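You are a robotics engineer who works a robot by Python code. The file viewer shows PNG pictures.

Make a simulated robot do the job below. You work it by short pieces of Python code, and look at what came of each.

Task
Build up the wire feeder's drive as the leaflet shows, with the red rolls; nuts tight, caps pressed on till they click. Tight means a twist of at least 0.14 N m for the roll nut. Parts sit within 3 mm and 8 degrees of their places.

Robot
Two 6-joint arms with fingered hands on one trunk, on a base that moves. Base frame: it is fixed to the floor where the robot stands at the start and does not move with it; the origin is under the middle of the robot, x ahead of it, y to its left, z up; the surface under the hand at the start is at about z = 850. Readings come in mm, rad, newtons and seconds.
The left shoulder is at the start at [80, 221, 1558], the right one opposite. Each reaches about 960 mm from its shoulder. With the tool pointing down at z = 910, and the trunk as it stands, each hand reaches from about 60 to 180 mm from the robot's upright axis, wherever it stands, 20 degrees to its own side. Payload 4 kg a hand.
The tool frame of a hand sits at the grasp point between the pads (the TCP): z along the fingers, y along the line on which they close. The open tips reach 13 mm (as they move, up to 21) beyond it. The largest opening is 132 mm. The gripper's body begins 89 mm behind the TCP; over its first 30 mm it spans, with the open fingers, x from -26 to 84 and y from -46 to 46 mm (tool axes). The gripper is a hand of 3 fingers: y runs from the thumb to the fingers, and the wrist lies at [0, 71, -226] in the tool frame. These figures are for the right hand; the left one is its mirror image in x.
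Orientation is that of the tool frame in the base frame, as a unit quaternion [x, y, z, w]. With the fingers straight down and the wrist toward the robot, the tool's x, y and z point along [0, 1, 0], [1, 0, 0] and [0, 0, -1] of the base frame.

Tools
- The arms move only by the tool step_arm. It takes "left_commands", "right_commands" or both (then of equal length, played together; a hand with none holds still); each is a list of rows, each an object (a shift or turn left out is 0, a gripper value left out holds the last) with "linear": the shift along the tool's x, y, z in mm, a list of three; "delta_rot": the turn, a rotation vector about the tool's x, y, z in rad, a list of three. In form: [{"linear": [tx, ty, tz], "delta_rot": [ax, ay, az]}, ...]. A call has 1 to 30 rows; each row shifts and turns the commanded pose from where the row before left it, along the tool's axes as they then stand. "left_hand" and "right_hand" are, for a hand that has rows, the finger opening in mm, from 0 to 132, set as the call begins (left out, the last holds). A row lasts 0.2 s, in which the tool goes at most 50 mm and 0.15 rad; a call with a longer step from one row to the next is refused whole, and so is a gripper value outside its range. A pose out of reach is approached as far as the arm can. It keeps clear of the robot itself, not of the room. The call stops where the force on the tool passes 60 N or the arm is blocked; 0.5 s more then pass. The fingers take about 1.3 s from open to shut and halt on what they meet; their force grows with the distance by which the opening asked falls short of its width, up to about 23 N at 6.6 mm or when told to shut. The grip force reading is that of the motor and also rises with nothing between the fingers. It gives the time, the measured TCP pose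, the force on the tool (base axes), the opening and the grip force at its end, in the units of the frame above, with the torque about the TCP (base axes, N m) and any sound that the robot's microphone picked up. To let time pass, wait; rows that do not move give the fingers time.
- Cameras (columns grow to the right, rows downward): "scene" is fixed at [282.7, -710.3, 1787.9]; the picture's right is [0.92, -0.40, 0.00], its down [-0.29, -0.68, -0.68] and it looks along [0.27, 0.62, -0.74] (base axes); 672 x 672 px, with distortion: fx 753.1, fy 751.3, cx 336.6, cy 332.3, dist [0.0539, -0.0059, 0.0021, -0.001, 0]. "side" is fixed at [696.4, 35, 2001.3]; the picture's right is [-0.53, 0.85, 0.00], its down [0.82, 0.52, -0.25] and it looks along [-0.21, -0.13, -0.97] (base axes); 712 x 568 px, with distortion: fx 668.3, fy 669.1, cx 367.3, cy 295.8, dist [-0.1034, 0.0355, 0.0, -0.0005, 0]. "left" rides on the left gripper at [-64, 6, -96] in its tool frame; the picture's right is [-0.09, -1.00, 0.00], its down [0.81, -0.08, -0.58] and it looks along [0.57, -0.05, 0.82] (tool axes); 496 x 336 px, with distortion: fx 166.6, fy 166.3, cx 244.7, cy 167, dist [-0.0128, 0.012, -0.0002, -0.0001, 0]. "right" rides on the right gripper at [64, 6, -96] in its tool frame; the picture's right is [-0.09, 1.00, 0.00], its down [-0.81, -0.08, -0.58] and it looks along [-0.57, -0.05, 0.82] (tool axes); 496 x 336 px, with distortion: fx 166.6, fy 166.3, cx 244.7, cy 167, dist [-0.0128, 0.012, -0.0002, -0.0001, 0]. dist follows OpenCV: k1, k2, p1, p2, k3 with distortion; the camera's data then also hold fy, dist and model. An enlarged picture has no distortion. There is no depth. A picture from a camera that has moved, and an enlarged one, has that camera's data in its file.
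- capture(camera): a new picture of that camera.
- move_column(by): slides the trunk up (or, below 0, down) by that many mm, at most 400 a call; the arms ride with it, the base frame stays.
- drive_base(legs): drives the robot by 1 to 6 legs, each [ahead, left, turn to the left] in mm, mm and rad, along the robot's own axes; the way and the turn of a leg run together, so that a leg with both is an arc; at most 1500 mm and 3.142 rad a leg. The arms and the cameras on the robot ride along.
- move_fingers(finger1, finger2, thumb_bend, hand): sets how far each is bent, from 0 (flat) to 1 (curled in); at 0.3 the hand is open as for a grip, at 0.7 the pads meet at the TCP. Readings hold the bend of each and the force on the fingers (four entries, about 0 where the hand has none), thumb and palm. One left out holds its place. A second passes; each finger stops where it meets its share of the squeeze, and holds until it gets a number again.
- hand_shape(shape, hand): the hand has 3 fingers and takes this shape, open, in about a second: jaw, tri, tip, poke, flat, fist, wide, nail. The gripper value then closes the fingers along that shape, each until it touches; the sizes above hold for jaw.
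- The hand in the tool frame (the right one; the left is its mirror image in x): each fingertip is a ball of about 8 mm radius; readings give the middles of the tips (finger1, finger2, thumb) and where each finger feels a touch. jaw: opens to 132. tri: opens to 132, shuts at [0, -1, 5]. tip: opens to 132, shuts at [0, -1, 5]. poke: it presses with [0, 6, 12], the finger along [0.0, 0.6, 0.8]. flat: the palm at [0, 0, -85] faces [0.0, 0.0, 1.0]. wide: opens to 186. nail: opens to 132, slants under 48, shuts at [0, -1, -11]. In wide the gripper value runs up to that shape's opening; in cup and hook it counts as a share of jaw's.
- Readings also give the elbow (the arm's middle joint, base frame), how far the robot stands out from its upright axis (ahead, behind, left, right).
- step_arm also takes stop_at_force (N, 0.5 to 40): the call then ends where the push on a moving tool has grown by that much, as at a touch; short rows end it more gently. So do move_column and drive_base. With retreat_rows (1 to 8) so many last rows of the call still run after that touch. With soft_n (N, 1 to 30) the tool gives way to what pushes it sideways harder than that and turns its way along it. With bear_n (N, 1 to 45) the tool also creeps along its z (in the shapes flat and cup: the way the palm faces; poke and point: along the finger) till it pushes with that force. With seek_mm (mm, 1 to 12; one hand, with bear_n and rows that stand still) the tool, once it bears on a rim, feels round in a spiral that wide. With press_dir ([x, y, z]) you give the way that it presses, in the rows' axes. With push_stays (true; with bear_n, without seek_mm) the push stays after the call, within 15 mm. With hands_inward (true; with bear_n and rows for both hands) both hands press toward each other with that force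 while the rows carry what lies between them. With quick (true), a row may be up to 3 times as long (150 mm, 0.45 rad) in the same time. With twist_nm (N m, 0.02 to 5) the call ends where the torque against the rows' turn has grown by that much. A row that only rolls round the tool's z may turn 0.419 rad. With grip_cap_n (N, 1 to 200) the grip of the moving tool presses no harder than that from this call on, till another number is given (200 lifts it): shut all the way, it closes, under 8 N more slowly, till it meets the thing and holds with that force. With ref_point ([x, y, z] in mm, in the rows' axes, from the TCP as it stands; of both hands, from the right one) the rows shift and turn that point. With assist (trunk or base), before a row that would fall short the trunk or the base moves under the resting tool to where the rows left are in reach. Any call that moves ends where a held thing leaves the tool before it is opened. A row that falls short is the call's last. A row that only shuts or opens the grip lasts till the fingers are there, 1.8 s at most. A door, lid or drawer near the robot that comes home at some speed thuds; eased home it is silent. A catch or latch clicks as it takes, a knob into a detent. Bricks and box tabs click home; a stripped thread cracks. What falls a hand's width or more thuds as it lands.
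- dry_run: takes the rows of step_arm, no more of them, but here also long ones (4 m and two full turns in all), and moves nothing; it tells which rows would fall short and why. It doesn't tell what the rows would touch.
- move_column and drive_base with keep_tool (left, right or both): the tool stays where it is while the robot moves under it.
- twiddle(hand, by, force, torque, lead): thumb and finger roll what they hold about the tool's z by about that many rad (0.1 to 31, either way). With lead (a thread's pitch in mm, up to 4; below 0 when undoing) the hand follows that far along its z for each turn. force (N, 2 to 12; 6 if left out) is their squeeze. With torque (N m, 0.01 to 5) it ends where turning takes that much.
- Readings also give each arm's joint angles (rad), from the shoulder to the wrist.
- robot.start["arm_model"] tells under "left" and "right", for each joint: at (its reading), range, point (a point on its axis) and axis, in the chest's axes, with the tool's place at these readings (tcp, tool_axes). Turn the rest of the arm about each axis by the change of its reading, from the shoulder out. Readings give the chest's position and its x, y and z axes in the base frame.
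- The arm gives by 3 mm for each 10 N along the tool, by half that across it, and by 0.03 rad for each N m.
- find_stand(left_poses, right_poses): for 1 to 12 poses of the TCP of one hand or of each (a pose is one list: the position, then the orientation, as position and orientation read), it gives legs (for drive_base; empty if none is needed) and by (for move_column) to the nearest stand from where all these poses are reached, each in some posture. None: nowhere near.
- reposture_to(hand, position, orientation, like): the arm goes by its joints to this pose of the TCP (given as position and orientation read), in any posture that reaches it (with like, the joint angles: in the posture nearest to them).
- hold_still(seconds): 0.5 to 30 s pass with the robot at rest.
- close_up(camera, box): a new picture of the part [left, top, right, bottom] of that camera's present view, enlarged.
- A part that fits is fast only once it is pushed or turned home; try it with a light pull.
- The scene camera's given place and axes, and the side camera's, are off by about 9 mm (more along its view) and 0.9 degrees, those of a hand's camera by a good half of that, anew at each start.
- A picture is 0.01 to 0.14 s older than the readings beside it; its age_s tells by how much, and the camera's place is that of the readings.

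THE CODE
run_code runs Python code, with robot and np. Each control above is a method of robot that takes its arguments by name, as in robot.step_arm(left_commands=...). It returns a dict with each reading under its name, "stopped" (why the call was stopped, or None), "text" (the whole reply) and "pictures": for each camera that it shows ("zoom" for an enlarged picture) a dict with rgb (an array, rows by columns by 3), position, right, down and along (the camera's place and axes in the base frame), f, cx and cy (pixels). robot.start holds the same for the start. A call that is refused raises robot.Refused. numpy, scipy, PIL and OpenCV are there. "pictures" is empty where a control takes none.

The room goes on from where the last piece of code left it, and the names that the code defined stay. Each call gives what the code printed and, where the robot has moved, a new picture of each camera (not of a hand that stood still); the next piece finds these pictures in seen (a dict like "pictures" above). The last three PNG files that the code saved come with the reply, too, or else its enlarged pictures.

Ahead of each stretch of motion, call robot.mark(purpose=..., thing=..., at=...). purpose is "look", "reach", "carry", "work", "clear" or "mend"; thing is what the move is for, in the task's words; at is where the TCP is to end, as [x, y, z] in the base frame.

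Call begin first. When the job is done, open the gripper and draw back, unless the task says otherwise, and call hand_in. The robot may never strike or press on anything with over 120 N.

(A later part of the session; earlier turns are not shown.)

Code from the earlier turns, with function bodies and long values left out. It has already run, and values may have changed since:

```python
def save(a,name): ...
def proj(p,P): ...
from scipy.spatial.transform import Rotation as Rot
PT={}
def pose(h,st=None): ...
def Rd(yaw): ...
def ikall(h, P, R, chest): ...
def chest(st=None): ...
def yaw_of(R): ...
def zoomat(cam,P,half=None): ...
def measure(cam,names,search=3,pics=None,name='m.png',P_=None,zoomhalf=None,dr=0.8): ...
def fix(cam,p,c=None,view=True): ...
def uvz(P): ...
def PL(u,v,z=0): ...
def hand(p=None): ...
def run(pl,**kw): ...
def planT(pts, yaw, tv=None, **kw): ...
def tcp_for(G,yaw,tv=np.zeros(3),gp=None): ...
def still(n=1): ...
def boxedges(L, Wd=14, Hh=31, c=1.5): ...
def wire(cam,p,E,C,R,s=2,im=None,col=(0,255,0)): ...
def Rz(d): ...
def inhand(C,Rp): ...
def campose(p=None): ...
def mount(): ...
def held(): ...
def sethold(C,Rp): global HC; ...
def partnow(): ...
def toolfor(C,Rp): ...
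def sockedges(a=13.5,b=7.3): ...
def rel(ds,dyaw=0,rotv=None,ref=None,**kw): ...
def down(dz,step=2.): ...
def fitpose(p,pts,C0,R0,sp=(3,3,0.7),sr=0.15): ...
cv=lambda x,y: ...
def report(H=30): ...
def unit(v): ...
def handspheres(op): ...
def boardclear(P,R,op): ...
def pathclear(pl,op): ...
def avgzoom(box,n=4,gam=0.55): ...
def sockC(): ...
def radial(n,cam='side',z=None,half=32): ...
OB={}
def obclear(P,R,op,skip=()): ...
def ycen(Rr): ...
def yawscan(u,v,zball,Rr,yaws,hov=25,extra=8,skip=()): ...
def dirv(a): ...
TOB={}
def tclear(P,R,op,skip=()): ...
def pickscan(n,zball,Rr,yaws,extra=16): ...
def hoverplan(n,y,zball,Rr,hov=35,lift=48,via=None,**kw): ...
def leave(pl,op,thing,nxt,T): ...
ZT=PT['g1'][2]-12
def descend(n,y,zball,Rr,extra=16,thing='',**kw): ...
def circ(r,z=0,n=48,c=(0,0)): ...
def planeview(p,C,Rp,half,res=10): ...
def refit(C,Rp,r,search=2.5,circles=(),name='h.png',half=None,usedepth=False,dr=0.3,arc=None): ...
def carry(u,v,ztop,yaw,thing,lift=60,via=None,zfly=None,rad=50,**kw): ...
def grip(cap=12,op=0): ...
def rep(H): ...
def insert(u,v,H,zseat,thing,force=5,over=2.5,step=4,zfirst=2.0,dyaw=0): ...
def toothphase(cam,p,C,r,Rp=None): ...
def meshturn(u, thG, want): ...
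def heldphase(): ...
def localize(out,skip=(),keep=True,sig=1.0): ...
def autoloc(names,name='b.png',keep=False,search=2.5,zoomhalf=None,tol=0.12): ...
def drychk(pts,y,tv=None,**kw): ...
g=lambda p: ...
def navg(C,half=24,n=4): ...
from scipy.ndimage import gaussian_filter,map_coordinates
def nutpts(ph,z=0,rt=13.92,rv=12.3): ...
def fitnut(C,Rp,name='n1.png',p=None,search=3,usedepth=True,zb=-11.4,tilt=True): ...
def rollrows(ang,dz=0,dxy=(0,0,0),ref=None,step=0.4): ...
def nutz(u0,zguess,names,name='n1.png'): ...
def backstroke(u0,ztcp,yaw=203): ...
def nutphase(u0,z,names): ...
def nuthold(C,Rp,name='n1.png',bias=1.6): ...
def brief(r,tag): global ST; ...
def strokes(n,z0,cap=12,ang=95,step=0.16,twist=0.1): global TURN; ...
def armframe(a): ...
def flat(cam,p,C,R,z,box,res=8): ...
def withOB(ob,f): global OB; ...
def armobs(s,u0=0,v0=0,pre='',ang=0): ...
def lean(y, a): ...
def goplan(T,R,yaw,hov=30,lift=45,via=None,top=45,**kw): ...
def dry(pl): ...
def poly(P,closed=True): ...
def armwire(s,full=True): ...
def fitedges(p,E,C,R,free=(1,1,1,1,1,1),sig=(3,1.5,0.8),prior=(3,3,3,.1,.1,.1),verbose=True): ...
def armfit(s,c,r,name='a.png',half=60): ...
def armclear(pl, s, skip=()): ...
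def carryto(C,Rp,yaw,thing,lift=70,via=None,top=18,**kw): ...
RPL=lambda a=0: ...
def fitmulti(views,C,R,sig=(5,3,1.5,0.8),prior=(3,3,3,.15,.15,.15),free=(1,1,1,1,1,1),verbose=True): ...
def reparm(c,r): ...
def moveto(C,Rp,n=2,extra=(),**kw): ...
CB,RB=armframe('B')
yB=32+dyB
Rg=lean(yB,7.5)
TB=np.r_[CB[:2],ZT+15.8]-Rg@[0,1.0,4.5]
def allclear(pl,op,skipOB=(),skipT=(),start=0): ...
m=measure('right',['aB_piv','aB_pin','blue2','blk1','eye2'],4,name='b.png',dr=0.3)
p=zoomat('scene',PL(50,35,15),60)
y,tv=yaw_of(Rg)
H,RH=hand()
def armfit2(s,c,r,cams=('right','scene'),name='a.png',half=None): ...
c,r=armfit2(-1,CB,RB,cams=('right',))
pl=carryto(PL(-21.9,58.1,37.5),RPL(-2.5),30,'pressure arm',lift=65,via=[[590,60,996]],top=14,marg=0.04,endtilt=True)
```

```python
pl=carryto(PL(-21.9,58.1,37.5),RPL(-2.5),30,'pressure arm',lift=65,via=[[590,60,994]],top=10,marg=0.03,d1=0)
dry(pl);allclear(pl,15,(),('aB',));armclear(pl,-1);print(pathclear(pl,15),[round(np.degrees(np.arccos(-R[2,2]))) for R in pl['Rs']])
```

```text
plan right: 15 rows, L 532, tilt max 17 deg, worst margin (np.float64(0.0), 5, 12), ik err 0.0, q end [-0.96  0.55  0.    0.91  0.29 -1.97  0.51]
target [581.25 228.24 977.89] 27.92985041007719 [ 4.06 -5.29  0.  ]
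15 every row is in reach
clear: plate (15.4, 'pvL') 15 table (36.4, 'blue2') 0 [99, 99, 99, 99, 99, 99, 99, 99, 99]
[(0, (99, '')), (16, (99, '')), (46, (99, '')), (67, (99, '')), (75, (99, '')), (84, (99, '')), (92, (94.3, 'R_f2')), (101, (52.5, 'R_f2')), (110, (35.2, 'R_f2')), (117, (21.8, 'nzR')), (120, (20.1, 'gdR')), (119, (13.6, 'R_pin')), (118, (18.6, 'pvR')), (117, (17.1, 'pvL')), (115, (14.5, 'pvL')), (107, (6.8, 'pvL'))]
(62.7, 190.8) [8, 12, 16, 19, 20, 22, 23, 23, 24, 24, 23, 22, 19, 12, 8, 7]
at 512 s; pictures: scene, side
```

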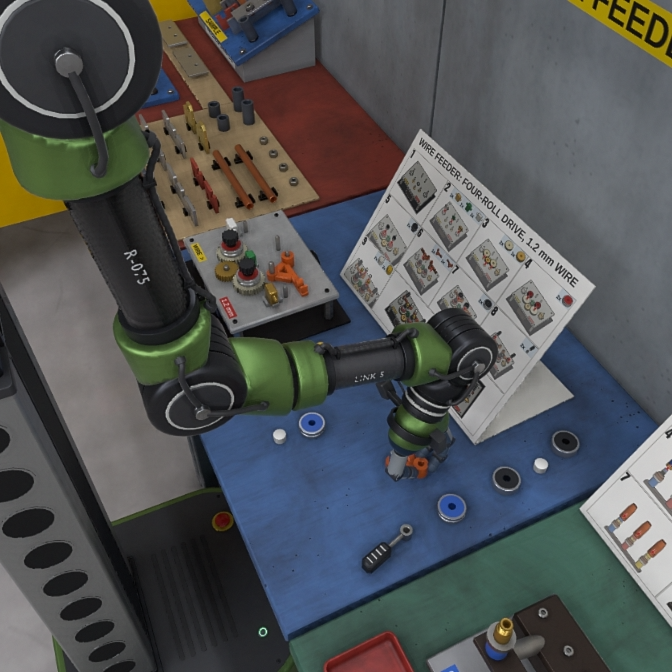

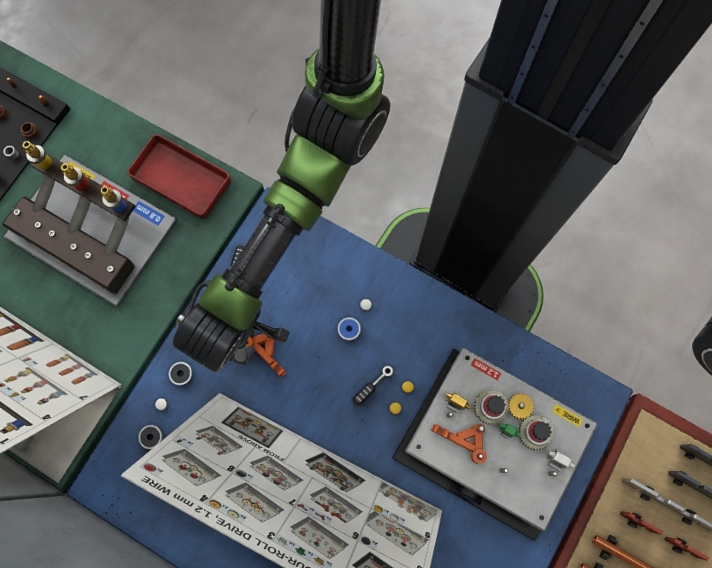

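```python
robot.mark(purpose='carry',thing='pressure arm',at=list(pl['T']));TOB.pop('aB',None)
run(pl)
m=measure('right',['pvR','tpL','tpR','shP','sBR','sBL'],3,name='b.png',dr=0.3)
c,r=partnow();c,r=armfit2(-1,c,r,cams=('right',));reparm(c,r)
```

```text
t 515.9 stopped: None | P [582.  228.4 979.2] yaw 27.8 tilt [ 4.27 -5.12  0.  ] | F [0.0, 0.9, -0.6] T [-0.03, -0.01, -0.02] | open 13.0 grip 18.2
   tips [[11.6, 12.8, 4.4], [-12.3, 12.6, 4.6], [0.3, -14.3, 2.8]] ff [10.1, 8.8, 0.0, 0.1, 16.1, 0.1] q [-0.963, 0.543, 0.0, 0.932, 0.3, -1.979, 0.517]
   >> right_touch: [[8.3, 9.0, 3.9], [-7.8, 8.4, 4.8], [-1.3, -8.6, 4.5]] | right joints allow a turn about the tool's z of: [2.443, -0.175]
fit shift [-1.26 -0.65 -0.21] turn [-2.1   3.69  0.54] axis [3.9 2. ]
bore bottom [-21.51  56.41  39.62] top [-22.21  57.88  60.95] angle -2.0 lean (u,v) [-1.9  3.9]
at 516 s; pictures: scene, right, side, b.png, a.png
```

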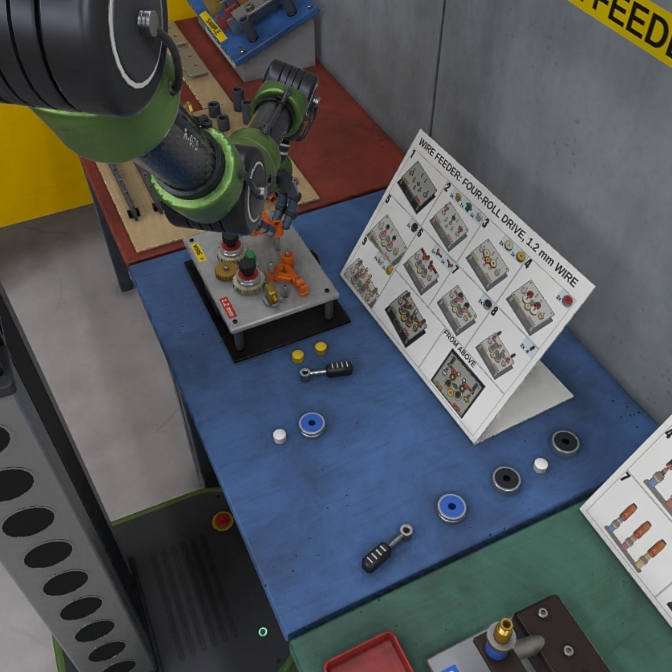

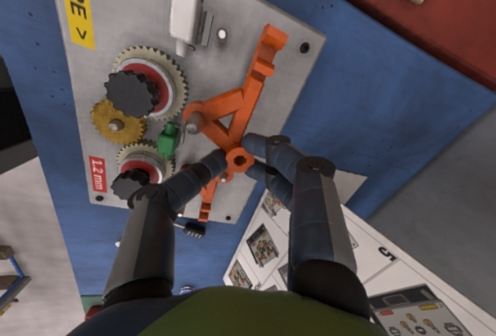

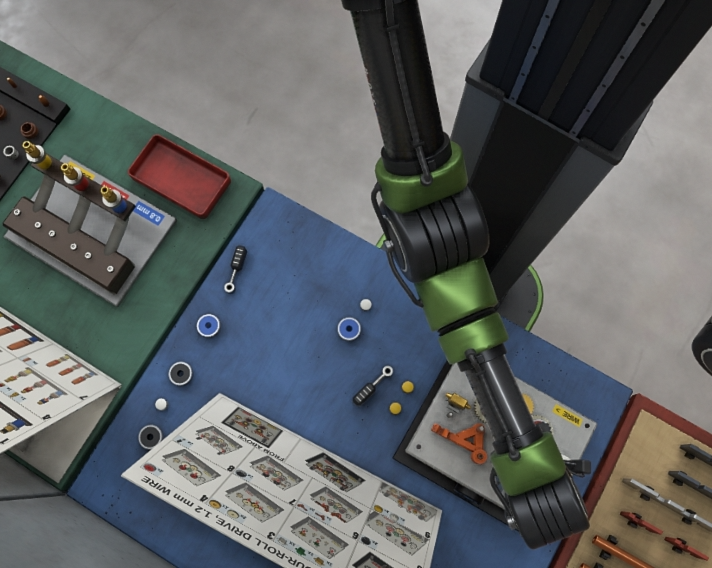

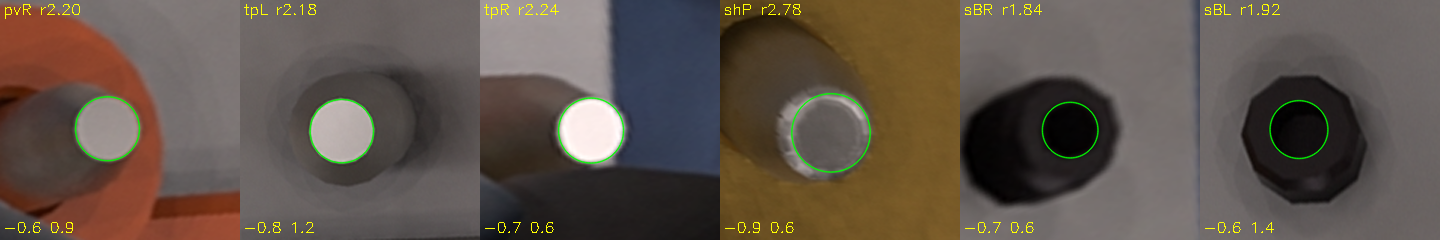

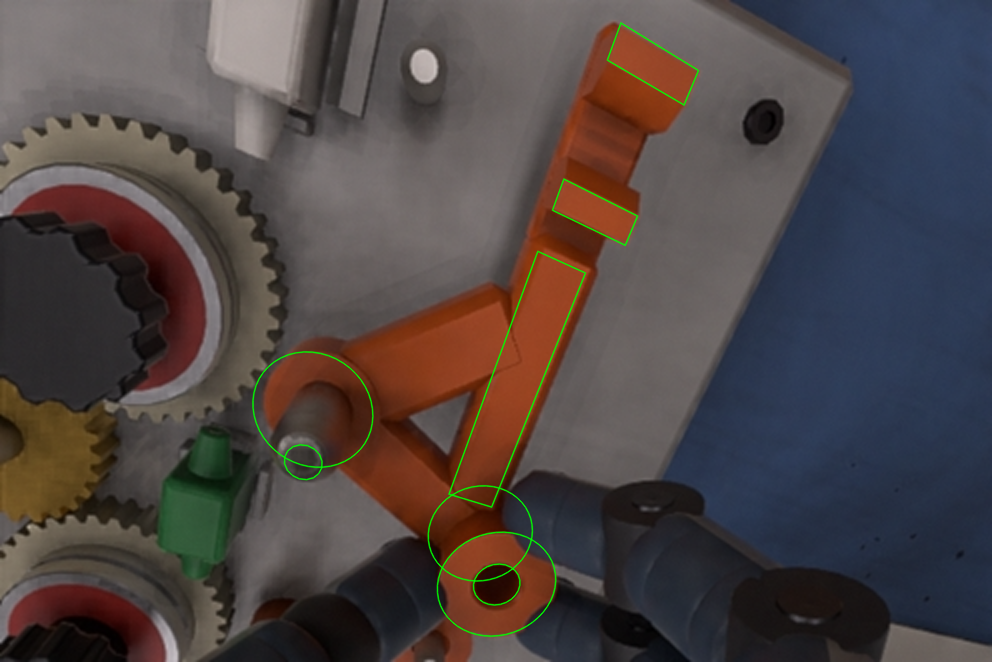

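```python
localize(m,skip=['shP'],keep=False)
def armviews(s,c,r,cams):
    vs=[]
    for cam in cams:
        if cam=='right':
            q=fix('right',robot.capture(camera='right')['pictures']['right']);uv=proj(q,c+armwire(s,False).reshape(-1,3)@r.T)
            lo,hi=uv.min(0)-6,uv.max(0)+6;cc=(lo+hi)/2;hw=max((hi-lo)[0],(hi-lo)[1]*1.49)/2
            box=[cc[0]-hw,cc[1]-hw/1.49,cc[0]+hw,cc[1]+hw/1.49];box=[int(max(0,round(b))) for b in box]
            p=robot.close_up(camera='right',box=box)['pictures']['zoom']
        else: p=zoomat(cam,c+r@[30*s,-15,15],52)
        vs.append((cam,p,np.concatenate([armwire(s,False),circ(9.4,12.5,c=(18*s,-38)),circ(2.45,35.9,n=16,c=(18*s,-38)),circ(2.45,35.9,n=16,c=(18*s,-38))])))
    return vs
def edgescore(vs,c,r,s=0.9):
    tot=0
    for cam,p,E in vs:
        q=fix(cam,p);g=(p['rgb'].astype(float)/255)**0.6;S=np.concatenate([E[:,0]*t+E[:,1]*(1-t) for t in (.17,.5,.83)]);Tn=np.concatenate([E[:,1]-E[:,0]]*3);L=np.linalg.norm(Tn,axis=1)
        uv=proj(q,c+S@r.T)-.5;t=proj(q,c+(S+0.1*Tn/L[:,None])@r.T)-.5-uv;t/=np.linalg.norm(t,axis=1)[:,None]
        mm=np.sqrt(sum((map_coordinates(gaussian_filter(g[...,k],s,order=(0,1)),[uv[:,1],uv[:,0]],order=1)*t[:,1]-map_coordinates(gaussian_filter(g[...,k],s,order=(1,0)),[uv[:,1],uv[:,0]],order=1)*t[:,0])**2 for k in range(3)))
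        tot+=(np.sqrt(mm)*L).sum()/L.sum()
    return tot
def armfit3(s,c,r,cams=('right','scene'),name='a.png',tilts=((0,0),(4,0),(-4,0),(0,4),(0,-4))):
    vs=armviews(s,c,r,cams);res=[]
    for a,b in tilts:
        W=Rot.from_rotvec(np.radians([a,b,0])).as_matrix();g=c+16*r[:,2]
        c2,r2=fitmulti(vs,g+W@(c-g),W@r,sig=(3,1.5,0.8),verbose=False);res.append((edgescore(vs,c2,r2),c2,r2))
    res.sort(key=lambda x:-x[0]);print([(round(x[0],4),np.degrees(x[2][:2,2]).round(1).tolist()) for x in res])
    _,c,r=res[0]
    ims=[wire(cam,p,armwire(s),c,r,2 if cam=='right' else 1) for cam,p,E in vs];h=min(i.shape[0] for i in ims)
    if name: save(np.hstack([i[:h] for i in ims]),name)
    return c,r
c,r=partnow();c,r=armfit3(-1,c,r);reparm(c,r)
```

```text
view [ 0.13  0.79  1.2  -0.63  0.29  0.29] resid {'pvR': 0.1, 'tpL': 0.2, 'tpR': 0.1, 'sBR': 0.5, 'sBL': 0.6}
[(np.float64(0.3846), [-1.2, 1.1]), (np.float64(0.3813), [3.2, 1.3]), (np.float64(0.3813), [3.2, 1.3]), (np.float64(0.3784), [2.0, 2.3]), (np.float64(0.3454), [0.4, -4.2])]
bore bottom [-20.46  59.17  38.52] top [-20.9   58.72  59.91] angle -1.8 lean (u,v) [-1.2 -1.2]
at 516 s; pictures: a.png
```

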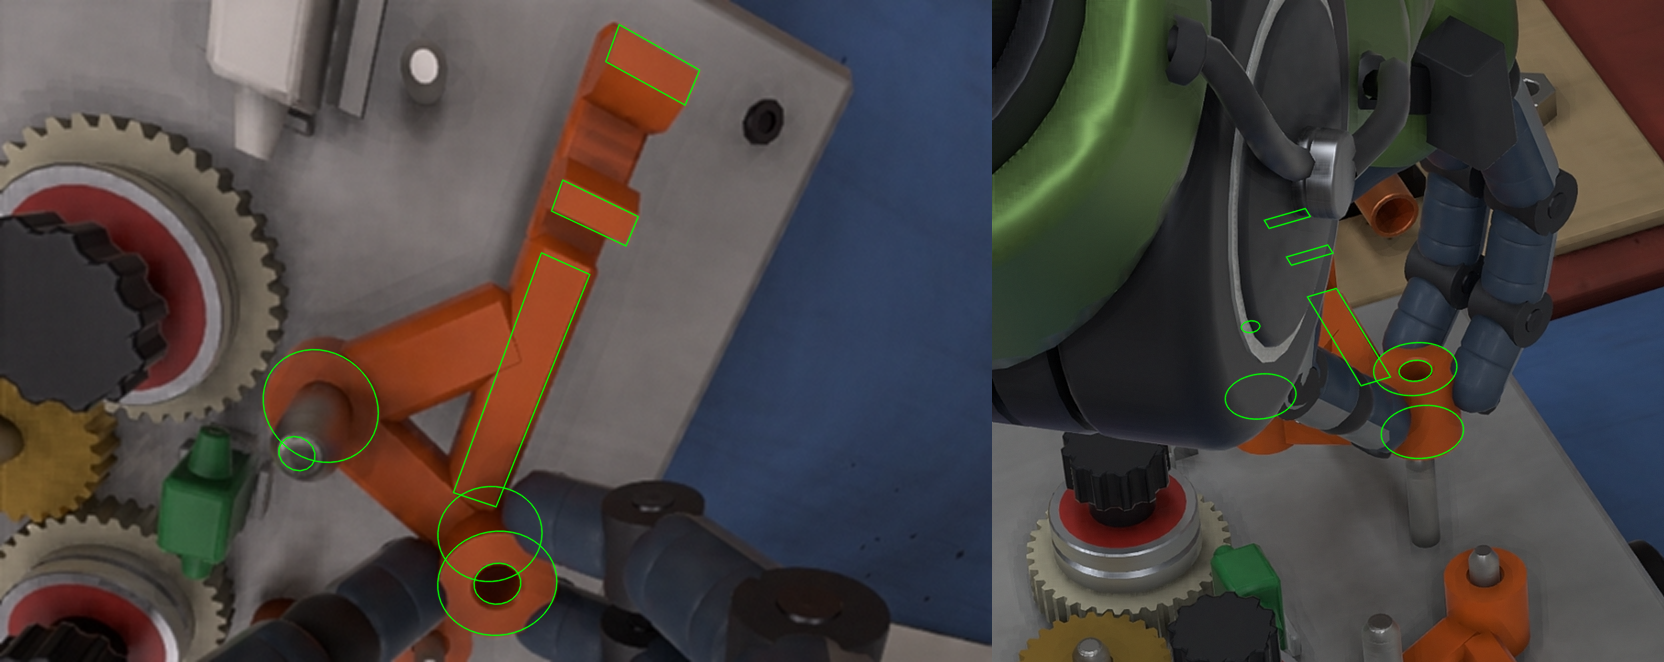

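```python
r=Rot.from_rotvec(np.radians([0.3,0.3,0])).as_matrix()@r;sethold(c,r)
H,RH=hand();print([obclear(H-[0,0,38],RH,o,('pvL',)) for o in (14,26)])
robot.mark(purpose='carry',thing='pressure arm',at=list(pose('right')[0]-[0,0,38]))
moveto(PL(-21.9,58.0,32.5),RPL(-2.5),n=2,extra=down(34,4),stop_at_force=5)
autoloc(['pvR','tpL','sBL','sBR'],name=None)
c,r=partnow();c,r=armfit3(-1,c,r);reparm(c,r);sethold(c,r)
```

```text
[(8.4, 'gdC'), (5.0, 'gdC')]
t 518.5 stopped: None | P [581.5 228.7 940.7] yaw 27.0 tilt [ 4.98 -4.39  0.  ] | F [0.6, -1.0, 3.0] T [-0.04, -0.05, 0.0] | open 13.1 grip 18.4
   tips [[11.6, 11.5, 5.7], [-12.3, 12.6, 4.6], [0.3, -14.3, 2.8]] ff [10.9, 9.8, 0.0, 0.1, 17.0, 0.0] q [-0.955, 0.59, 0.0, 0.735, 0.304, -1.833, 0.468]
   >> right_touch: [[7.0, 9.5, 3.4], [-7.7, 7.7, 3.4], [0.0, -7.5, 4.6]] | right joints allow a turn about the tool's z of: [2.443, -3.491]
view [-0.1   0.66  0.15 -0.31 -0.22 -0.32] resid {'pvR': 0.5, 'tpL': 0.5, 'sBL': 0.7, 'sBR': 0.6}
[(np.float64(0.3492), [0.1, 0.8]), (np.float64(0.3474), [-1.1, 0.6]), (np.float64(0.3472), [-1.2, 0.6]), (np.float64(0.3387), [3.1, 0.6]), (np.float64(0.333), [0.8, -1.4])]
bore bottom [-21.67  58.14   0.22] top [-21.96  58.19  21.62] angle -2.4 lean (u,v) [-0.8  0.1]
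at 519 s; pictures: scene, right, side, a.png
```

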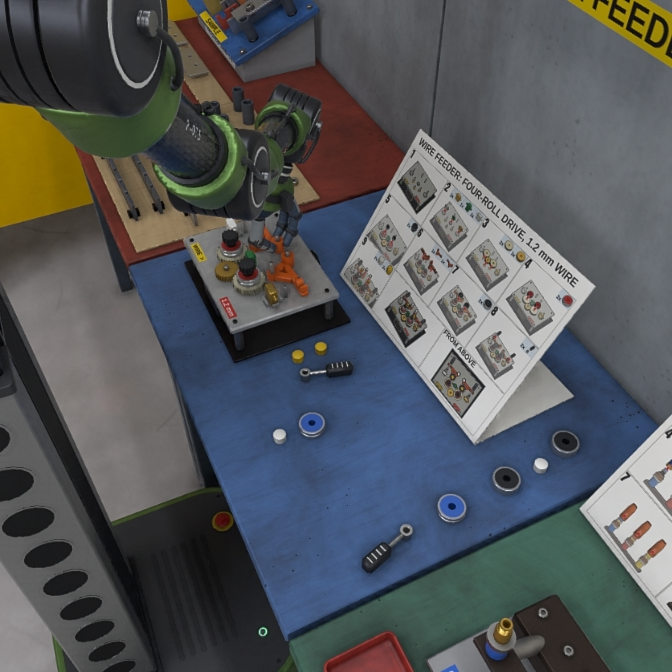

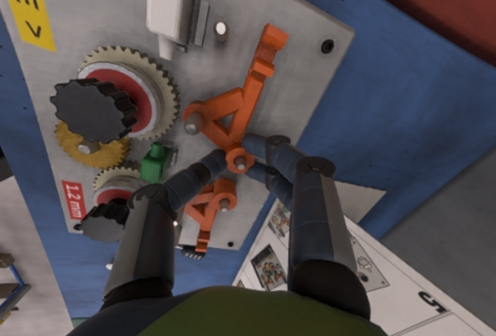

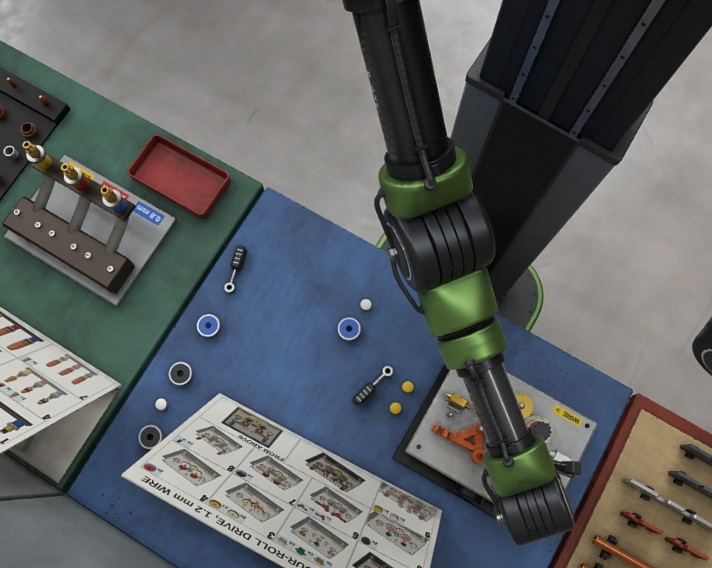

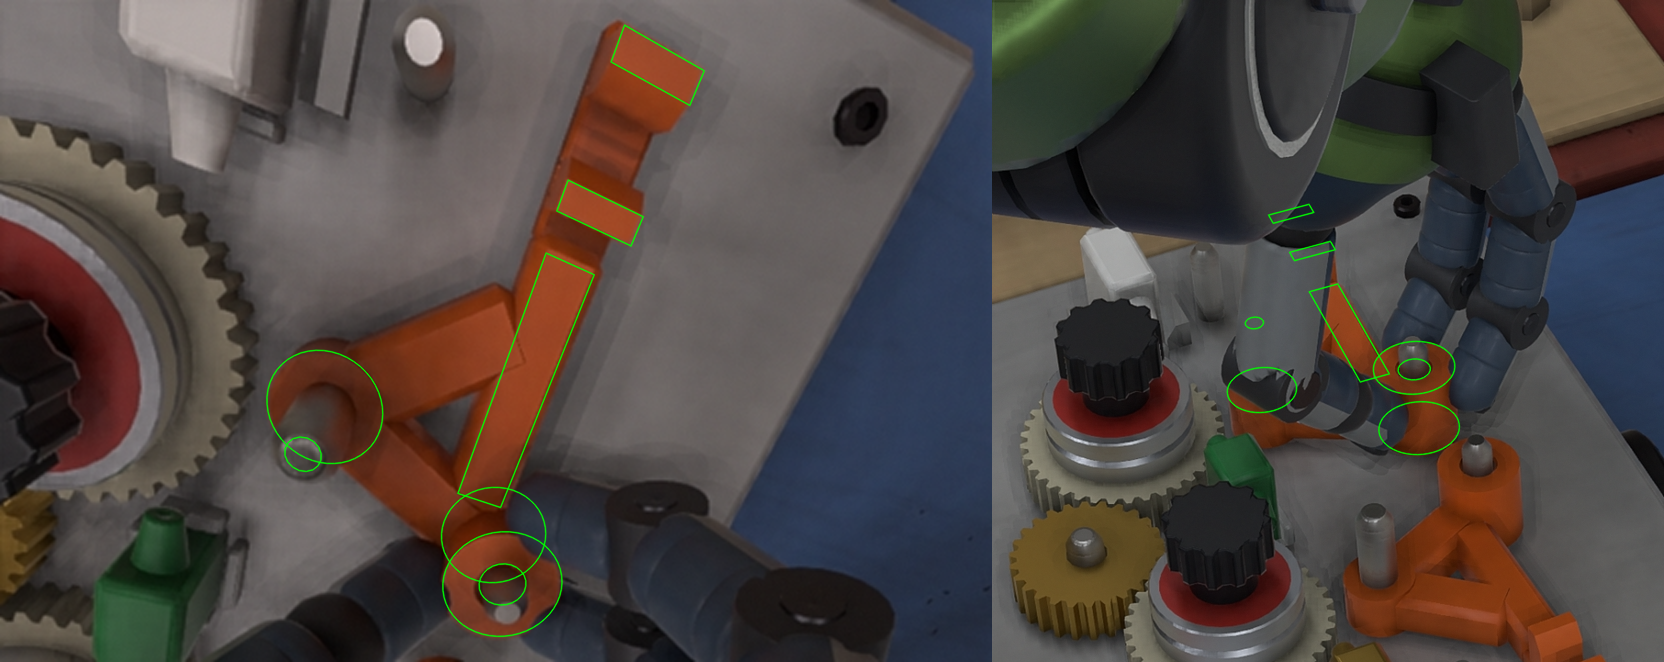

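```python
OB.update(armobs(-1,-21.9,58.1,'L_',-2.4))
op,yc=ycen(20);yc+=0.4
for s,nm in ((1,'R'),(-1,'L')):
    print(nm)
    for y in list(range(-110,31,10))+list(range(110,236,10)):
        R=Rd(y);c=[]
        for (u,v) in ((s*41.5,20.8),(s*40,20)):
            P=PL(u,v,12.6+9.5)-R@[0,yc,4.5]
            c.append(min(obclear(P+[0,0,h],R,o,(nm+'_pin',)) for o in (op,op+7) for h in (0,8,16,24,32)))
        b=[ikall('right',P+[0,0,h],R,chest()[0]) for h in (0,32)]
        if min(c)[0]>-1: print('  ',y,c,[None if k is None else (round(float(k[1]),2),k[2]) for k in b])
for n in ('blk1','blk2'):
    print(n);pickscan(n,ZT+9.3,20,list(range(-180,181,20)),extra=12)
```

```text
R
L
blk1
   -180 (3.8, 'wc2') (0.21, 6, array([ 112., -228.]))
   -160 (8.0, 'wc2') (0.72, 6, array([ 121., -233.]))
   -140 (19.6, 'wc2') (0.9, 5, array([ 138., -241.]))
   -120 (16.4, 'leaflet0') (0.68, 5, array([ 161., -251.]))
   -100 (12.0, 'leaflet0') (0.47, 5, array([ 186., -260.]))
   -80 (21.3, 'leaflet0') (0.3, 5, array([ 211., -267.]))
   -60 (23.2, 'wc2') (0.17, 5, array([ 234., -270.]))
   -40 (9.4, 'leaflet0') (0.09, 5, array([ 253., -268.]))
   -20 (3.0, 'wc2') (0.05, 5, array([ 263., -261.]))
   0 (5.5, 'wc2') (0.05, 5, array([ 264., -252.]))
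   20 (2.5, 'wc2') (0.1, 5, array([ 256., -242.]))
   40 (8.9, 'wc2') (0.19, 5, array([ 238., -233.]))
   60 (15.6, 'leaflet0') (0.33, 5, array([ 215., -227.]))
   80 (17.0, 'leaflet0') (0.5, 5, array([ 189., -224.]))
   100 (17.7, 'leaflet0') (0.71, 5, array([ 163., -223.]))
   120 (22.9, 'leaflet0') (0.93, 5, array([ 139., -224.]))
   140 (22.9, 'wc2') (0.66, 6, array([ 121., -224.]))
   160 (10.6, 'wc2') (0.12, 6, array([ 111., -225.]))
   180 (3.8, 'wc2') (0.21, 6, array([ 112., -228.]))
blk2
   -180 (0.3, 'wc2') (0.09, 6, array([ 230., -241.]))
   -160 (3.2, 'wc2') (0.67, 6, array([ 238., -250.]))
   -140 (0.9, 'wc2') (0.82, 3, array([ 257., -261.]))
   -120 (9.3, 'wc2') (0.66, 3, array([ 286., -272.]))
   -100 (17.9, 'leaflet0') (0.36, 3, array([ 333., -285.]))
   -80 (15.0, 'leaflet1') None
   -60 (0.6, 'leaflet1') None
   -40 (-0.4, 'leaflet1') None
   -20 (13.7, 'leaflet1') None
   0 (5.3, 'wc2') None
   20 (-10.1, 'leaflet0') None
   40 (-22.5, 'leaflet0') None
   60 (-46.2, 'leaflet0') None
   80 (-57.1, 'leaflet0') None
   100 (-37.0, 'leaflet0') (0.6, 3, array([ 304., -219.]))
   120 (-16.6, 'leaflet0') (0.79, 3, array([ 270., -222.]))
   140 (2.6, 'leaflet0') (0.81, 6, array([ 246., -227.]))
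   160 (6.1, 'wc2') (0.28, 6, array([ 232., -234.]))
   180 (0.3, 'wc2') (0.09, 6, array([ 230., -241.]))
at 519 s; pictures: none, as the robot has not moved
```

```python
for s,nm in ((1,'R'),(-1,'L')):
    print(nm)
    for y in list(range(-110,31,10))+list(range(110,236,10)):
        R=Rd(y);c=[]
        for (u,v) in ((s*41.5,20.8),):
            P=PL(u,v,12.6+9.5)-R@[0,yc,4.5]
            for o in (op,op+6): c.append(min(obclear(P+[0,0,h],R,o,(nm+'_pin',)) for h in (0,8,16,24,32)))
        b=[ikall('right',P+[0,0,h],R,chest()[0]) for h in (0,32)]
        print('  ',y,c,[None if k is None else (round(float(k[1]),2),k[2]) for k in b])
```

```text
R
   -110 [(-2.6, 'nzR'), (-5.1, 'nzR')] [(0.2, 6), (0.18, 6)]
   -100 [(-5.9, 'nzR'), (-6.9, 'nzR')] [(0.45, 6), (0.41, 6)]
   -90 [(-4.2, 'gdR'), (-5.8, 'gdR')] [(0.66, 6), (0.62, 6)]
   -80 [(-1.3, 'gdR'), (-1.2, 'gdR')] [(0.86, 6), (0.79, 5)]
   -70 [(-4.8, 'gdC'), (-5.9, 'gdC')] [(0.76, 5), (0.69, 5)]
   -60 [(-5.2, 'gdC'), (-7.7, 'gdC')] [(0.65, 5), (0.58, 5)]
   -50 [(-7.8, 'nzC'), (-8.6, 'nzC')] [(0.55, 5), (0.47, 5)]
   -40 [(-5.2, 'nzC'), (-6.3, 'nzC')] [(0.44, 5), (0.37, 5)]
   -30 [(-7.2, 'rollR'), (-7.9, 'rollR')] [(0.34, 5), (0.27, 5)]
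   -20 [(-9.8, 'nutR'), (-9.0, 'nutR')] [(0.25, 5), (0.17, 5)]
   -10 [(-10.0, 'nutR'), (-10.0, 'nutR')] [(0.16, 5), (0.08, 5)]
   0 [(-10.0, 'nutR'), (-10.0, 'nutR')] [(0.09, 5), (0.0, 5)]
   10 [(-10.0, 'nutR'), (-10.0, 'nutR')] [(0.02, 5), (-0.07, 5)]
   20 [(-9.6, 'nutR'), (-8.9, 'nutR')] [(-0.03, 5), (-0.13, 5)]
   30 [(-7.1, 'rollR'), (-7.8, 'rollR')] [(-0.07, 5), (-0.17, 5)]
   110 [(-6.9, 'nzC'), (-7.5, 'nzC')] [(0.06, 5), (-0.03, 5)]
   120 [(-5.0, 'nzC'), (-5.9, 'nzC')] [(0.13, 5), (0.05, 5)]
   130 [(-8.4, 'rollR'), (-8.4, 'rollR')] [(0.22, 5), (0.14, 5)]
   140 [(-8.4, 'rollR'), (-8.4, 'nutR')] [(0.31, 5), (0.23, 5)]
   150 [(-9.5, 'nutR'), (-9.5, 'nutR')] [(0.4, 5), (0.33, 5)]
   160 [(-9.5, 'nutR'), (-9.5, 'nutR')] [(0.51, 5), (0.43, 5)]
   170 [(-9.5, 'nutR'), (-9.5, 'nutR')] [(0.61, 5), (0.54, 5)]
   180 [(-9.5, 'nutR'), (-9.5, 'nutR')] [(0.72, 5), (0.65, 5)]
   190 [(-9.5, 'nutR'), (-9.5, 'nutR')] [(0.75, 0), (0.75, 5)]
   200 [(-9.5, 'nutR'), (-9.5, 'nutR')] [(0.74, 6), (0.69, 6)]
   210 [(-9.5, 'nutR'), (-9.5, 'nutR')] [(0.53, 6), (0.49, 6)]
   220 [(-8.4, 'rollR'), (-8.4, 'rollR')] [(0.3, 6), (0.27, 6)]
   230 [(-8.4, 'rollR'), (-8.4, 'rollR')] [(0.04, 6), (0.03, 6)]
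L
   -110 [(-6.8, 'nzC'), (-6.9, 'nzC')] [(0.07, 6), (0.06, 6)]
   -100 [(-6.9, 'nzC'), (-8.4, 'nzC')] [(0.33, 6), (0.3, 6)]
   -90 [(-6.0, 'gdC'), (-7.7, 'gdC')] [(0.57, 6), (0.52, 6)]
   -80 [(-2.4, 'gdC'), (-2.2, 'gdC')] [(0.78, 6), (0.72, 6)]
   -70 [(-3.0, 'gdL'), (-4.2, 'gdL')] [(0.88, 5), (0.8, 5)]
   -60 [(-4.9, 'nzL'), (-6.0, 'nzL')] [(0.78, 5), (0.7, 5)]
   -50 [(-5.4, 'pvL'), (-7.6, 'L_boss')] [(0.68, 5), (0.6, 5)]
   -40 [(-5.3, 'pvL'), (-6.6, 'pvL')] [(0.58, 5), (0.5, 5)]
   -30 [(-5.2, 'rollL'), (-5.6, 'rollL')] [(0.49, 5), (0.4, 5)]
   -20 [(-8.6, 'rollL'), (-8.6, 'rollL')] [(0.4, 5), (0.31, 5)]
   -10 [(-10.0, 'nutL'), (-10.0, 'nutL')] [(0.33, 5), (0.23, 5)]
   0 [(-10.0, 'nutL'), (-10.0, 'nutL')] [(0.26, 5), (0.16, 5)]
   10 [(-10.0, 'nutL'), (-10.0, 'nutL')] [(0.22, 5), (0.1, 5)]
   20 [(-10.0, 'nutL'), (-10.0, 'nutL')] [(0.18, 5), (0.05, 5)]
   30 [(-8.6, 'rollL'), (-8.6, 'rollL')] [(0.17, 5), (0.01, 5)]
   110 [(-4.1, 'nzL'), (-6.4, 'nzL')] [(0.2, 5), (0.07, 5)]
   120 [(-2.9, 'rollL'), (-2.3, 'nzL')] [(0.24, 5), (0.13, 5)]
   130 [(-7.5, 'rollL'), (-7.2, 'rollL')] [(0.3, 5), (0.2, 5)]
   140 [(-8.4, 'rollL'), (-8.4, 'rollL')] [(0.37, 5), (0.28, 5)]
   150 [(-9.5, 'nutL'), (-9.5, 'nutL')] [(0.45, 5), (0.36, 5)]
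   160 [(-9.5, 'nutL'), (-9.5, 'nutL')] [(0.54, 5), (0.46, 5)]
   170 [(-9.5, 'nutL'), (-9.5, 'nutL')] [(0.64, 5), (0.56, 5)]
   180 [(-9.5, 'nutL'), (-9.5, 'nutL')] [(0.66, 0), (0.66, 5)]
   190 [(-9.5, 'nutL'), (-9.5, 'nutL')] [(0.67, 0), (0.67, 0)]
   200 [(-9.5, 'nutL'), (-9.5, 'nutL')] [(0.68, 0), (0.68, 0)]
   210 [(-9.5, 'nutL'), (-9.5, 'nutL')] [(0.66, 6), (0.61, 6)]
   220 [(-9.5, 'nutL'), (-8.8, 'nutL')] [(0.43, 6), (0.39, 6)]
   230 [(-8.4, 'rollL'), (-8.4, 'rollL')] [(0.18, 6), (0.16, 6)]
at 519 s; pictures: none, as the robot has not moved
```

```python
for s,nm in ((1,'R'),(-1,'L')):
    print(nm)
    for y in list(range(-100,-56,3))+[112,116,120,124]:
        R=Rd(y);c=[]
        for h0 in (0,3,6,9):
            P=PL(s*41.5,20.8,12.6+9.5+h0)-R@[0,yc,4.5]
            c.append(min(obclear(P+[0,0,h],R,o,(nm+'_pin',)) for h in (0,5,10,16,24,32) for o in (op,op+6)))
        print('  ',y,c)
```

```text
R
   -100 [(-6.9, 'nzR'), (-4.5, 'nzR'), (-4.0, 'nzR'), (-2.0, 'nzR')]
   -97 [(-6.8, 'nzR'), (-5.2, 'nzR'), (-4.6, 'nzR'), (-2.4, 'nzR')]
   -94 [(-5.9, 'nzR'), (-5.1, 'nzR'), (-4.5, 'nzR'), (-2.3, 'nzR')]
   -91 [(-5.8, 'gdR'), (-4.3, 'nzR'), (-3.8, 'nzR'), (-1.8, 'nzR')]
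   -88 [(-5.5, 'gdR'), (-3.1, 'gdR'), (-2.7, 'nzR'), (-1.0, 'nzR')]
   -85 [(-4.1, 'gdR'), (-2.9, 'gdR'), (-2.1, 'gdR'), (-0.2, 'gdR')]
   -82 [(-2.3, 'gdR'), (-2.0, 'gdR'), (-1.3, 'gdR'), (0.4, 'gdR')]
   -79 [(-0.7, 'gdR'), (-0.7, 'gdR'), (-0.1, 'gdR'), (0.4, 'gdC')]
   -76 [(-2.2, 'gdC'), (-2.0, 'gdC'), (-1.3, 'gdC'), (-1.1, 'gdC')]
   -73 [(-4.1, 'gdC'), (-3.8, 'gdC'), (-2.7, 'gdC'), (-2.5, 'gdC')]
   -70 [(-5.9, 'gdC'), (-5.4, 'gdC'), (-4.0, 'gdC'), (-3.7, 'gdC')]
   -67 [(-7.6, 'gdC'), (-6.7, 'gdC'), (-4.9, 'gdC'), (-4.5, 'gdC')]
   -64 [(-8.6, 'gdC'), (-7.0, 'gdC'), (-5.0, 'gdC'), (-4.7, 'gdC')]
   -61 [(-8.0, 'gdC'), (-6.9, 'gdC'), (-4.4, 'gdC'), (-4.1, 'gdC')]
   -58 [(-7.1, 'gdC'), (-7.0, 'nzC'), (-5.1, 'nzC'), (-3.3, 'gdC')]
   112 [(-6.9, 'nzC'), (-6.8, 'nzC'), (-5.8, 'nzC'), (-3.1, 'nzC')]
   116 [(-6.9, 'nzC'), (-5.3, 'nzC'), (-4.7, 'nzC'), (-2.4, 'nzC')]
   120 [(-5.9, 'nzC'), (-4.9, 'rollR'), (-4.8, 'rollR'), (-3.2, 'rollR')]
   124 [(-6.7, 'rollR'), (-6.7, 'rollR'), (-6.5, 'rollR'), (-4.2, 'rollR')]
L
   -100 [(-8.4, 'nzC'), (-8.4, 'nzC'), (-6.3, 'nzC'), (-3.3, 'nzC')]
   -97 [(-7.3, 'nzC'), (-7.3, 'nzC'), (-6.0, 'nzC'), (-3.2, 'nzC')]
   -94 [(-6.9, 'gdC'), (-6.9, 'gdC'), (-5.2, 'nzC'), (-2.7, 'nzC')]
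   -91 [(-7.7, 'gdC'), (-7.7, 'gdC'), (-5.3, 'gdC'), (-3.0, 'gdC')]
   -88 [(-6.8, 'gdC'), (-6.8, 'gdC'), (-5.0, 'gdC'), (-3.4, 'gdC')]
   -85 [(-5.1, 'gdC'), (-5.1, 'gdC'), (-3.9, 'gdC'), (-3.2, 'gdC')]
   -82 [(-3.3, 'gdC'), (-3.3, 'gdC'), (-2.6, 'gdC'), (-2.5, 'gdC')]
   -79 [(-1.9, 'gdC'), (-1.9, 'gdC'), (-1.5, 'gdC'), (-1.5, 'gdC')]
   -76 [(-1.8, 'gdL'), (-1.6, 'gdL'), (-0.4, 'gdL'), (-0.2, 'gdC')]
   -73 [(-3.2, 'gdL'), (-3.0, 'gdL'), (-1.5, 'gdL'), (0.4, 'gdL')]
   -70 [(-4.2, 'gdL'), (-3.9, 'gdL'), (-2.2, 'gdL'), (-0.1, 'gdL')]
   -67 [(-4.4, 'gdL'), (-4.1, 'gdL'), (-2.4, 'gdL'), (-0.2, 'gdL')]
   -64 [(-4.5, 'L_boss'), (-4.0, 'nzL'), (-3.1, 'nzL'), (-1.0, 'nzL')]
   -61 [(-5.6, 'L_boss'), (-5.5, 'nzL'), (-4.2, 'nzL'), (-1.8, 'nzL')]
   -58 [(-6.7, 'nzL'), (-6.7, 'nzL'), (-5.0, 'nzL'), (-2.2, 'nzL')]
   112 [(-5.8, 'nzL'), (-3.4, 'nzL'), (-1.5, 'nzL'), (-0.1, 'nzL')]
   116 [(-4.3, 'nzL'), (-2.5, 'nzL'), (-0.9, 'rollL'), (-0.0, 'rollL')]
   120 [(-2.9, 'rollL'), (-2.9, 'rollL'), (-2.8, 'rollL'), (-1.7, 'rollL')]
   124 [(-4.8, 'rollL'), (-4.8, 'rollL'), (-4.7, 'rollL'), (-3.1, 'rollL')]
at 519 s; pictures: none, as the robot has not moved
```

```python
for s,nm,ys in ((1,'R',(-85,-82,-79)),(-1,'L',(-76,-73,-70,-67))):
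    for y in ys:
        R=Rd(y);c=[]
        for h0 in (9,11,13):
            for (u,v) in ((41.5,20.8),(40,20)):
                P=PL(s*u,v,12.6+9.0+h0)-R@[0,yc,4.5]
                c.append(min(obclear(P+[0,0,h],R,o,(nm+'_pin',)) for h in (0,5,10,16,24,32) for o in (op,op+6)))
        print(nm,y,c)
yk=-80;R=Rd(yk);TK=np.r_[PT['blk1'][:2],ZT+9.3]-R@[0,yc,4.5]
pl=goplan(TK,R,yk,hov=30,lift=50,via=[[600,20,985],[640,-230,945]],top=30,marg=0.04,rad=30)
dry(pl);allclear(pl,44,(),('blk1',),start=1);allclear(pl,26,(),('blk1',));print(pathclear(pl,44))
print([(tuple(int(a) for a in P),int(yaw_of(R)[0]),int(np.degrees(np.arccos(-R[2,2])))) for P,R in zip(pl['Ps'],pl['Rs'])])
```

```text
R -85 [(-0.6, 'gdR'), (-0.7, 'nzR'), (0.9, 'gdR'), (0.6, 'nzR'), (2.1, 'gdR'), (2.2, 'nzR')]
R -82 [(0.1, 'gdR'), (0.4, 'gdR'), (1.5, 'gdR'), (1.6, 'gdC'), (2.2, 'gdR'), (2.3, 'gdC')]
R -79 [(0.4, 'gdC'), (-0.5, 'gdC'), (0.8, 'gdC'), (0.0, 'gdC'), (1.7, 'gdC'), (0.9, 'gdC')]
L -76 [(-0.3, 'gdC'), (-1.4, 'gdC'), (0.0, 'gdC'), (-1.1, 'gdC'), (0.7, 'gdC'), (-0.3, 'gdC')]
L -73 [(0.3, 'gdL'), (0.1, 'gdC'), (0.8, 'gdL'), (0.3, 'gdC'), (1.6, 'gdL'), (1.0, 'gdC')]
L -70 [(-0.2, 'gdL'), (0.3, 'nzL'), (0.3, 'gdL'), (1.3, 'gdL'), (1.2, 'gdL'), (2.1, 'gdL')]
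L -67 [(-0.4, 'gdL'), (-0.9, 'nzL'), (0.2, 'gdL'), (0.7, 'nzL'), (1.1, 'gdL'), (2.2, 'gdL')]
plan right: 18 rows, L 640, tilt max 10 deg, worst margin (np.float64(0.04), 5, 5), ik err 0.0, q end [ 0.34  0.29  0.    1.04  0.6  -1.7   1.03]
18 every row is in reach
clear: plate (7.8, 'gdC') 1 table (20.9, 'plate') 1 [7.8, 14.1, 18.9, 25.4, 20.8, 15.5, 13.1, 14.8, 19.9]
clear: plate (2.2, 'L_boss') 0 table (4.1, 'plate') 0 [2.2, 2.4, 4.3, 7.2, 13.3, 21.0, 28.6, 23.8, 21.2]
(30.4, 68.2)
[((581, 228, 940), 27, 6), ((581, 228, 960), 27, 10), ((582, 214, 987), 22, 14), ((586, 174, 989), 15, 15), ((590, 134, 987), 7, 15), ((593, 93, 986), 0, 14), ((597, 52, 985), -6, 14), ((602, 12, 982), -14, 13), ((608, -26, 977), -21, 12), ((614, -65, 970), -29, 11), ((620, -104, 964), -36, 9), ((626, -143, 958), -43, 8), ((633, -182, 952), -50, 6), ((641, -219, 945), -58, 5), ((664, -249, 939), -65, 2), ((694, -272, 932), -72, 0), ((721, -294, 923), -78, 0), ((728, -299, 906), -80, 0), ((728, -299, 895), -80, 0)]
at 519 s; pictures: scene, side
```

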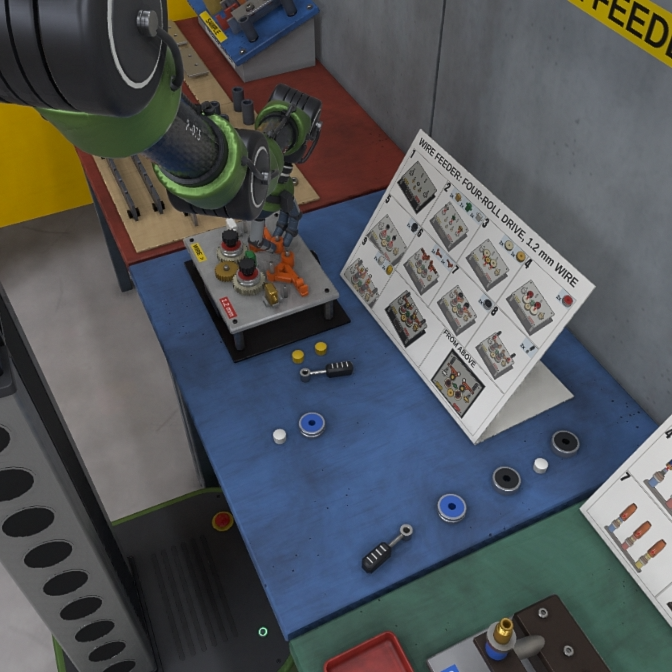

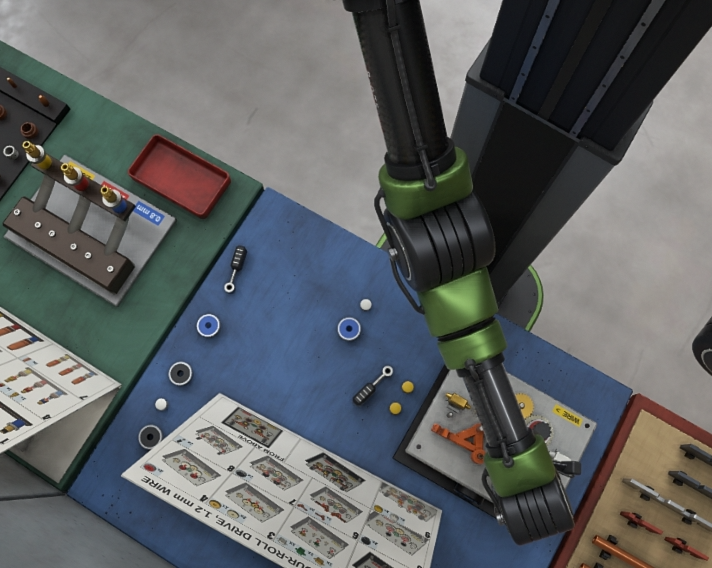

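```python
leave(pl,26,'pressure arm','pressure roll',TK)
m=measure('right',['blk1','wc2','blue2','blk2'],4,name='b.png',dr=0.3)
p=zoomat('scene',PL(0,30,15),95);save((255*(p['rgb']/255)**0.8).astype(np.uint8),'s1.png')
p=zoomat('side',PL(0,25,15),110);save((255*(p['rgb']/255)**0.8).astype(np.uint8),'s2.png')
```

```text
t 519.8 stopped: None | P [580.5 228.9 938.4] yaw 27.0 tilt [ 5.14 -4.35  0.  ] | F [0.4, 0.5, -0.3] T [0.0, 0.01, -0.04] | open 26.1 grip 0.0
   tips [[12.1, 21.1, 5.1], [-12.0, 20.5, 4.9], [-1.0, -22.5, 3.8]] ff [0.1, 0.0, 0.1, 0.1, 0.0, 0.0] q [-0.956, 0.59, 0.0, 0.728, 0.305, -1.827, 0.466]
   >> right joints allow a turn about the tool's z of: [2.443, -3.491]
t 523.9 stopped: None | P [ 727.1 -300.8  892.6] yaw -79.9 tilt [-0.03  0.34  0.  ] | F [-1.0, -0.5, 0.3] T [0.01, 0.0, 0.01] | open 25.7 grip 0.1
   tips [[12.1, 21.1, 5.1], [-12.0, 20.5, 4.9], [-1.0, -22.5, 3.8]] ff [0.1, 0.0, 0.1, 0.0, 0.0, 0.1] q [0.33, 0.276, 0.0, 1.068, 0.602, -1.705, 1.038]
   >> right joints allow a turn about the tool's z of: [1.745, -4.189]
at 524 s; pictures: scene, right, side, b.png, s1.png, s2.png
```

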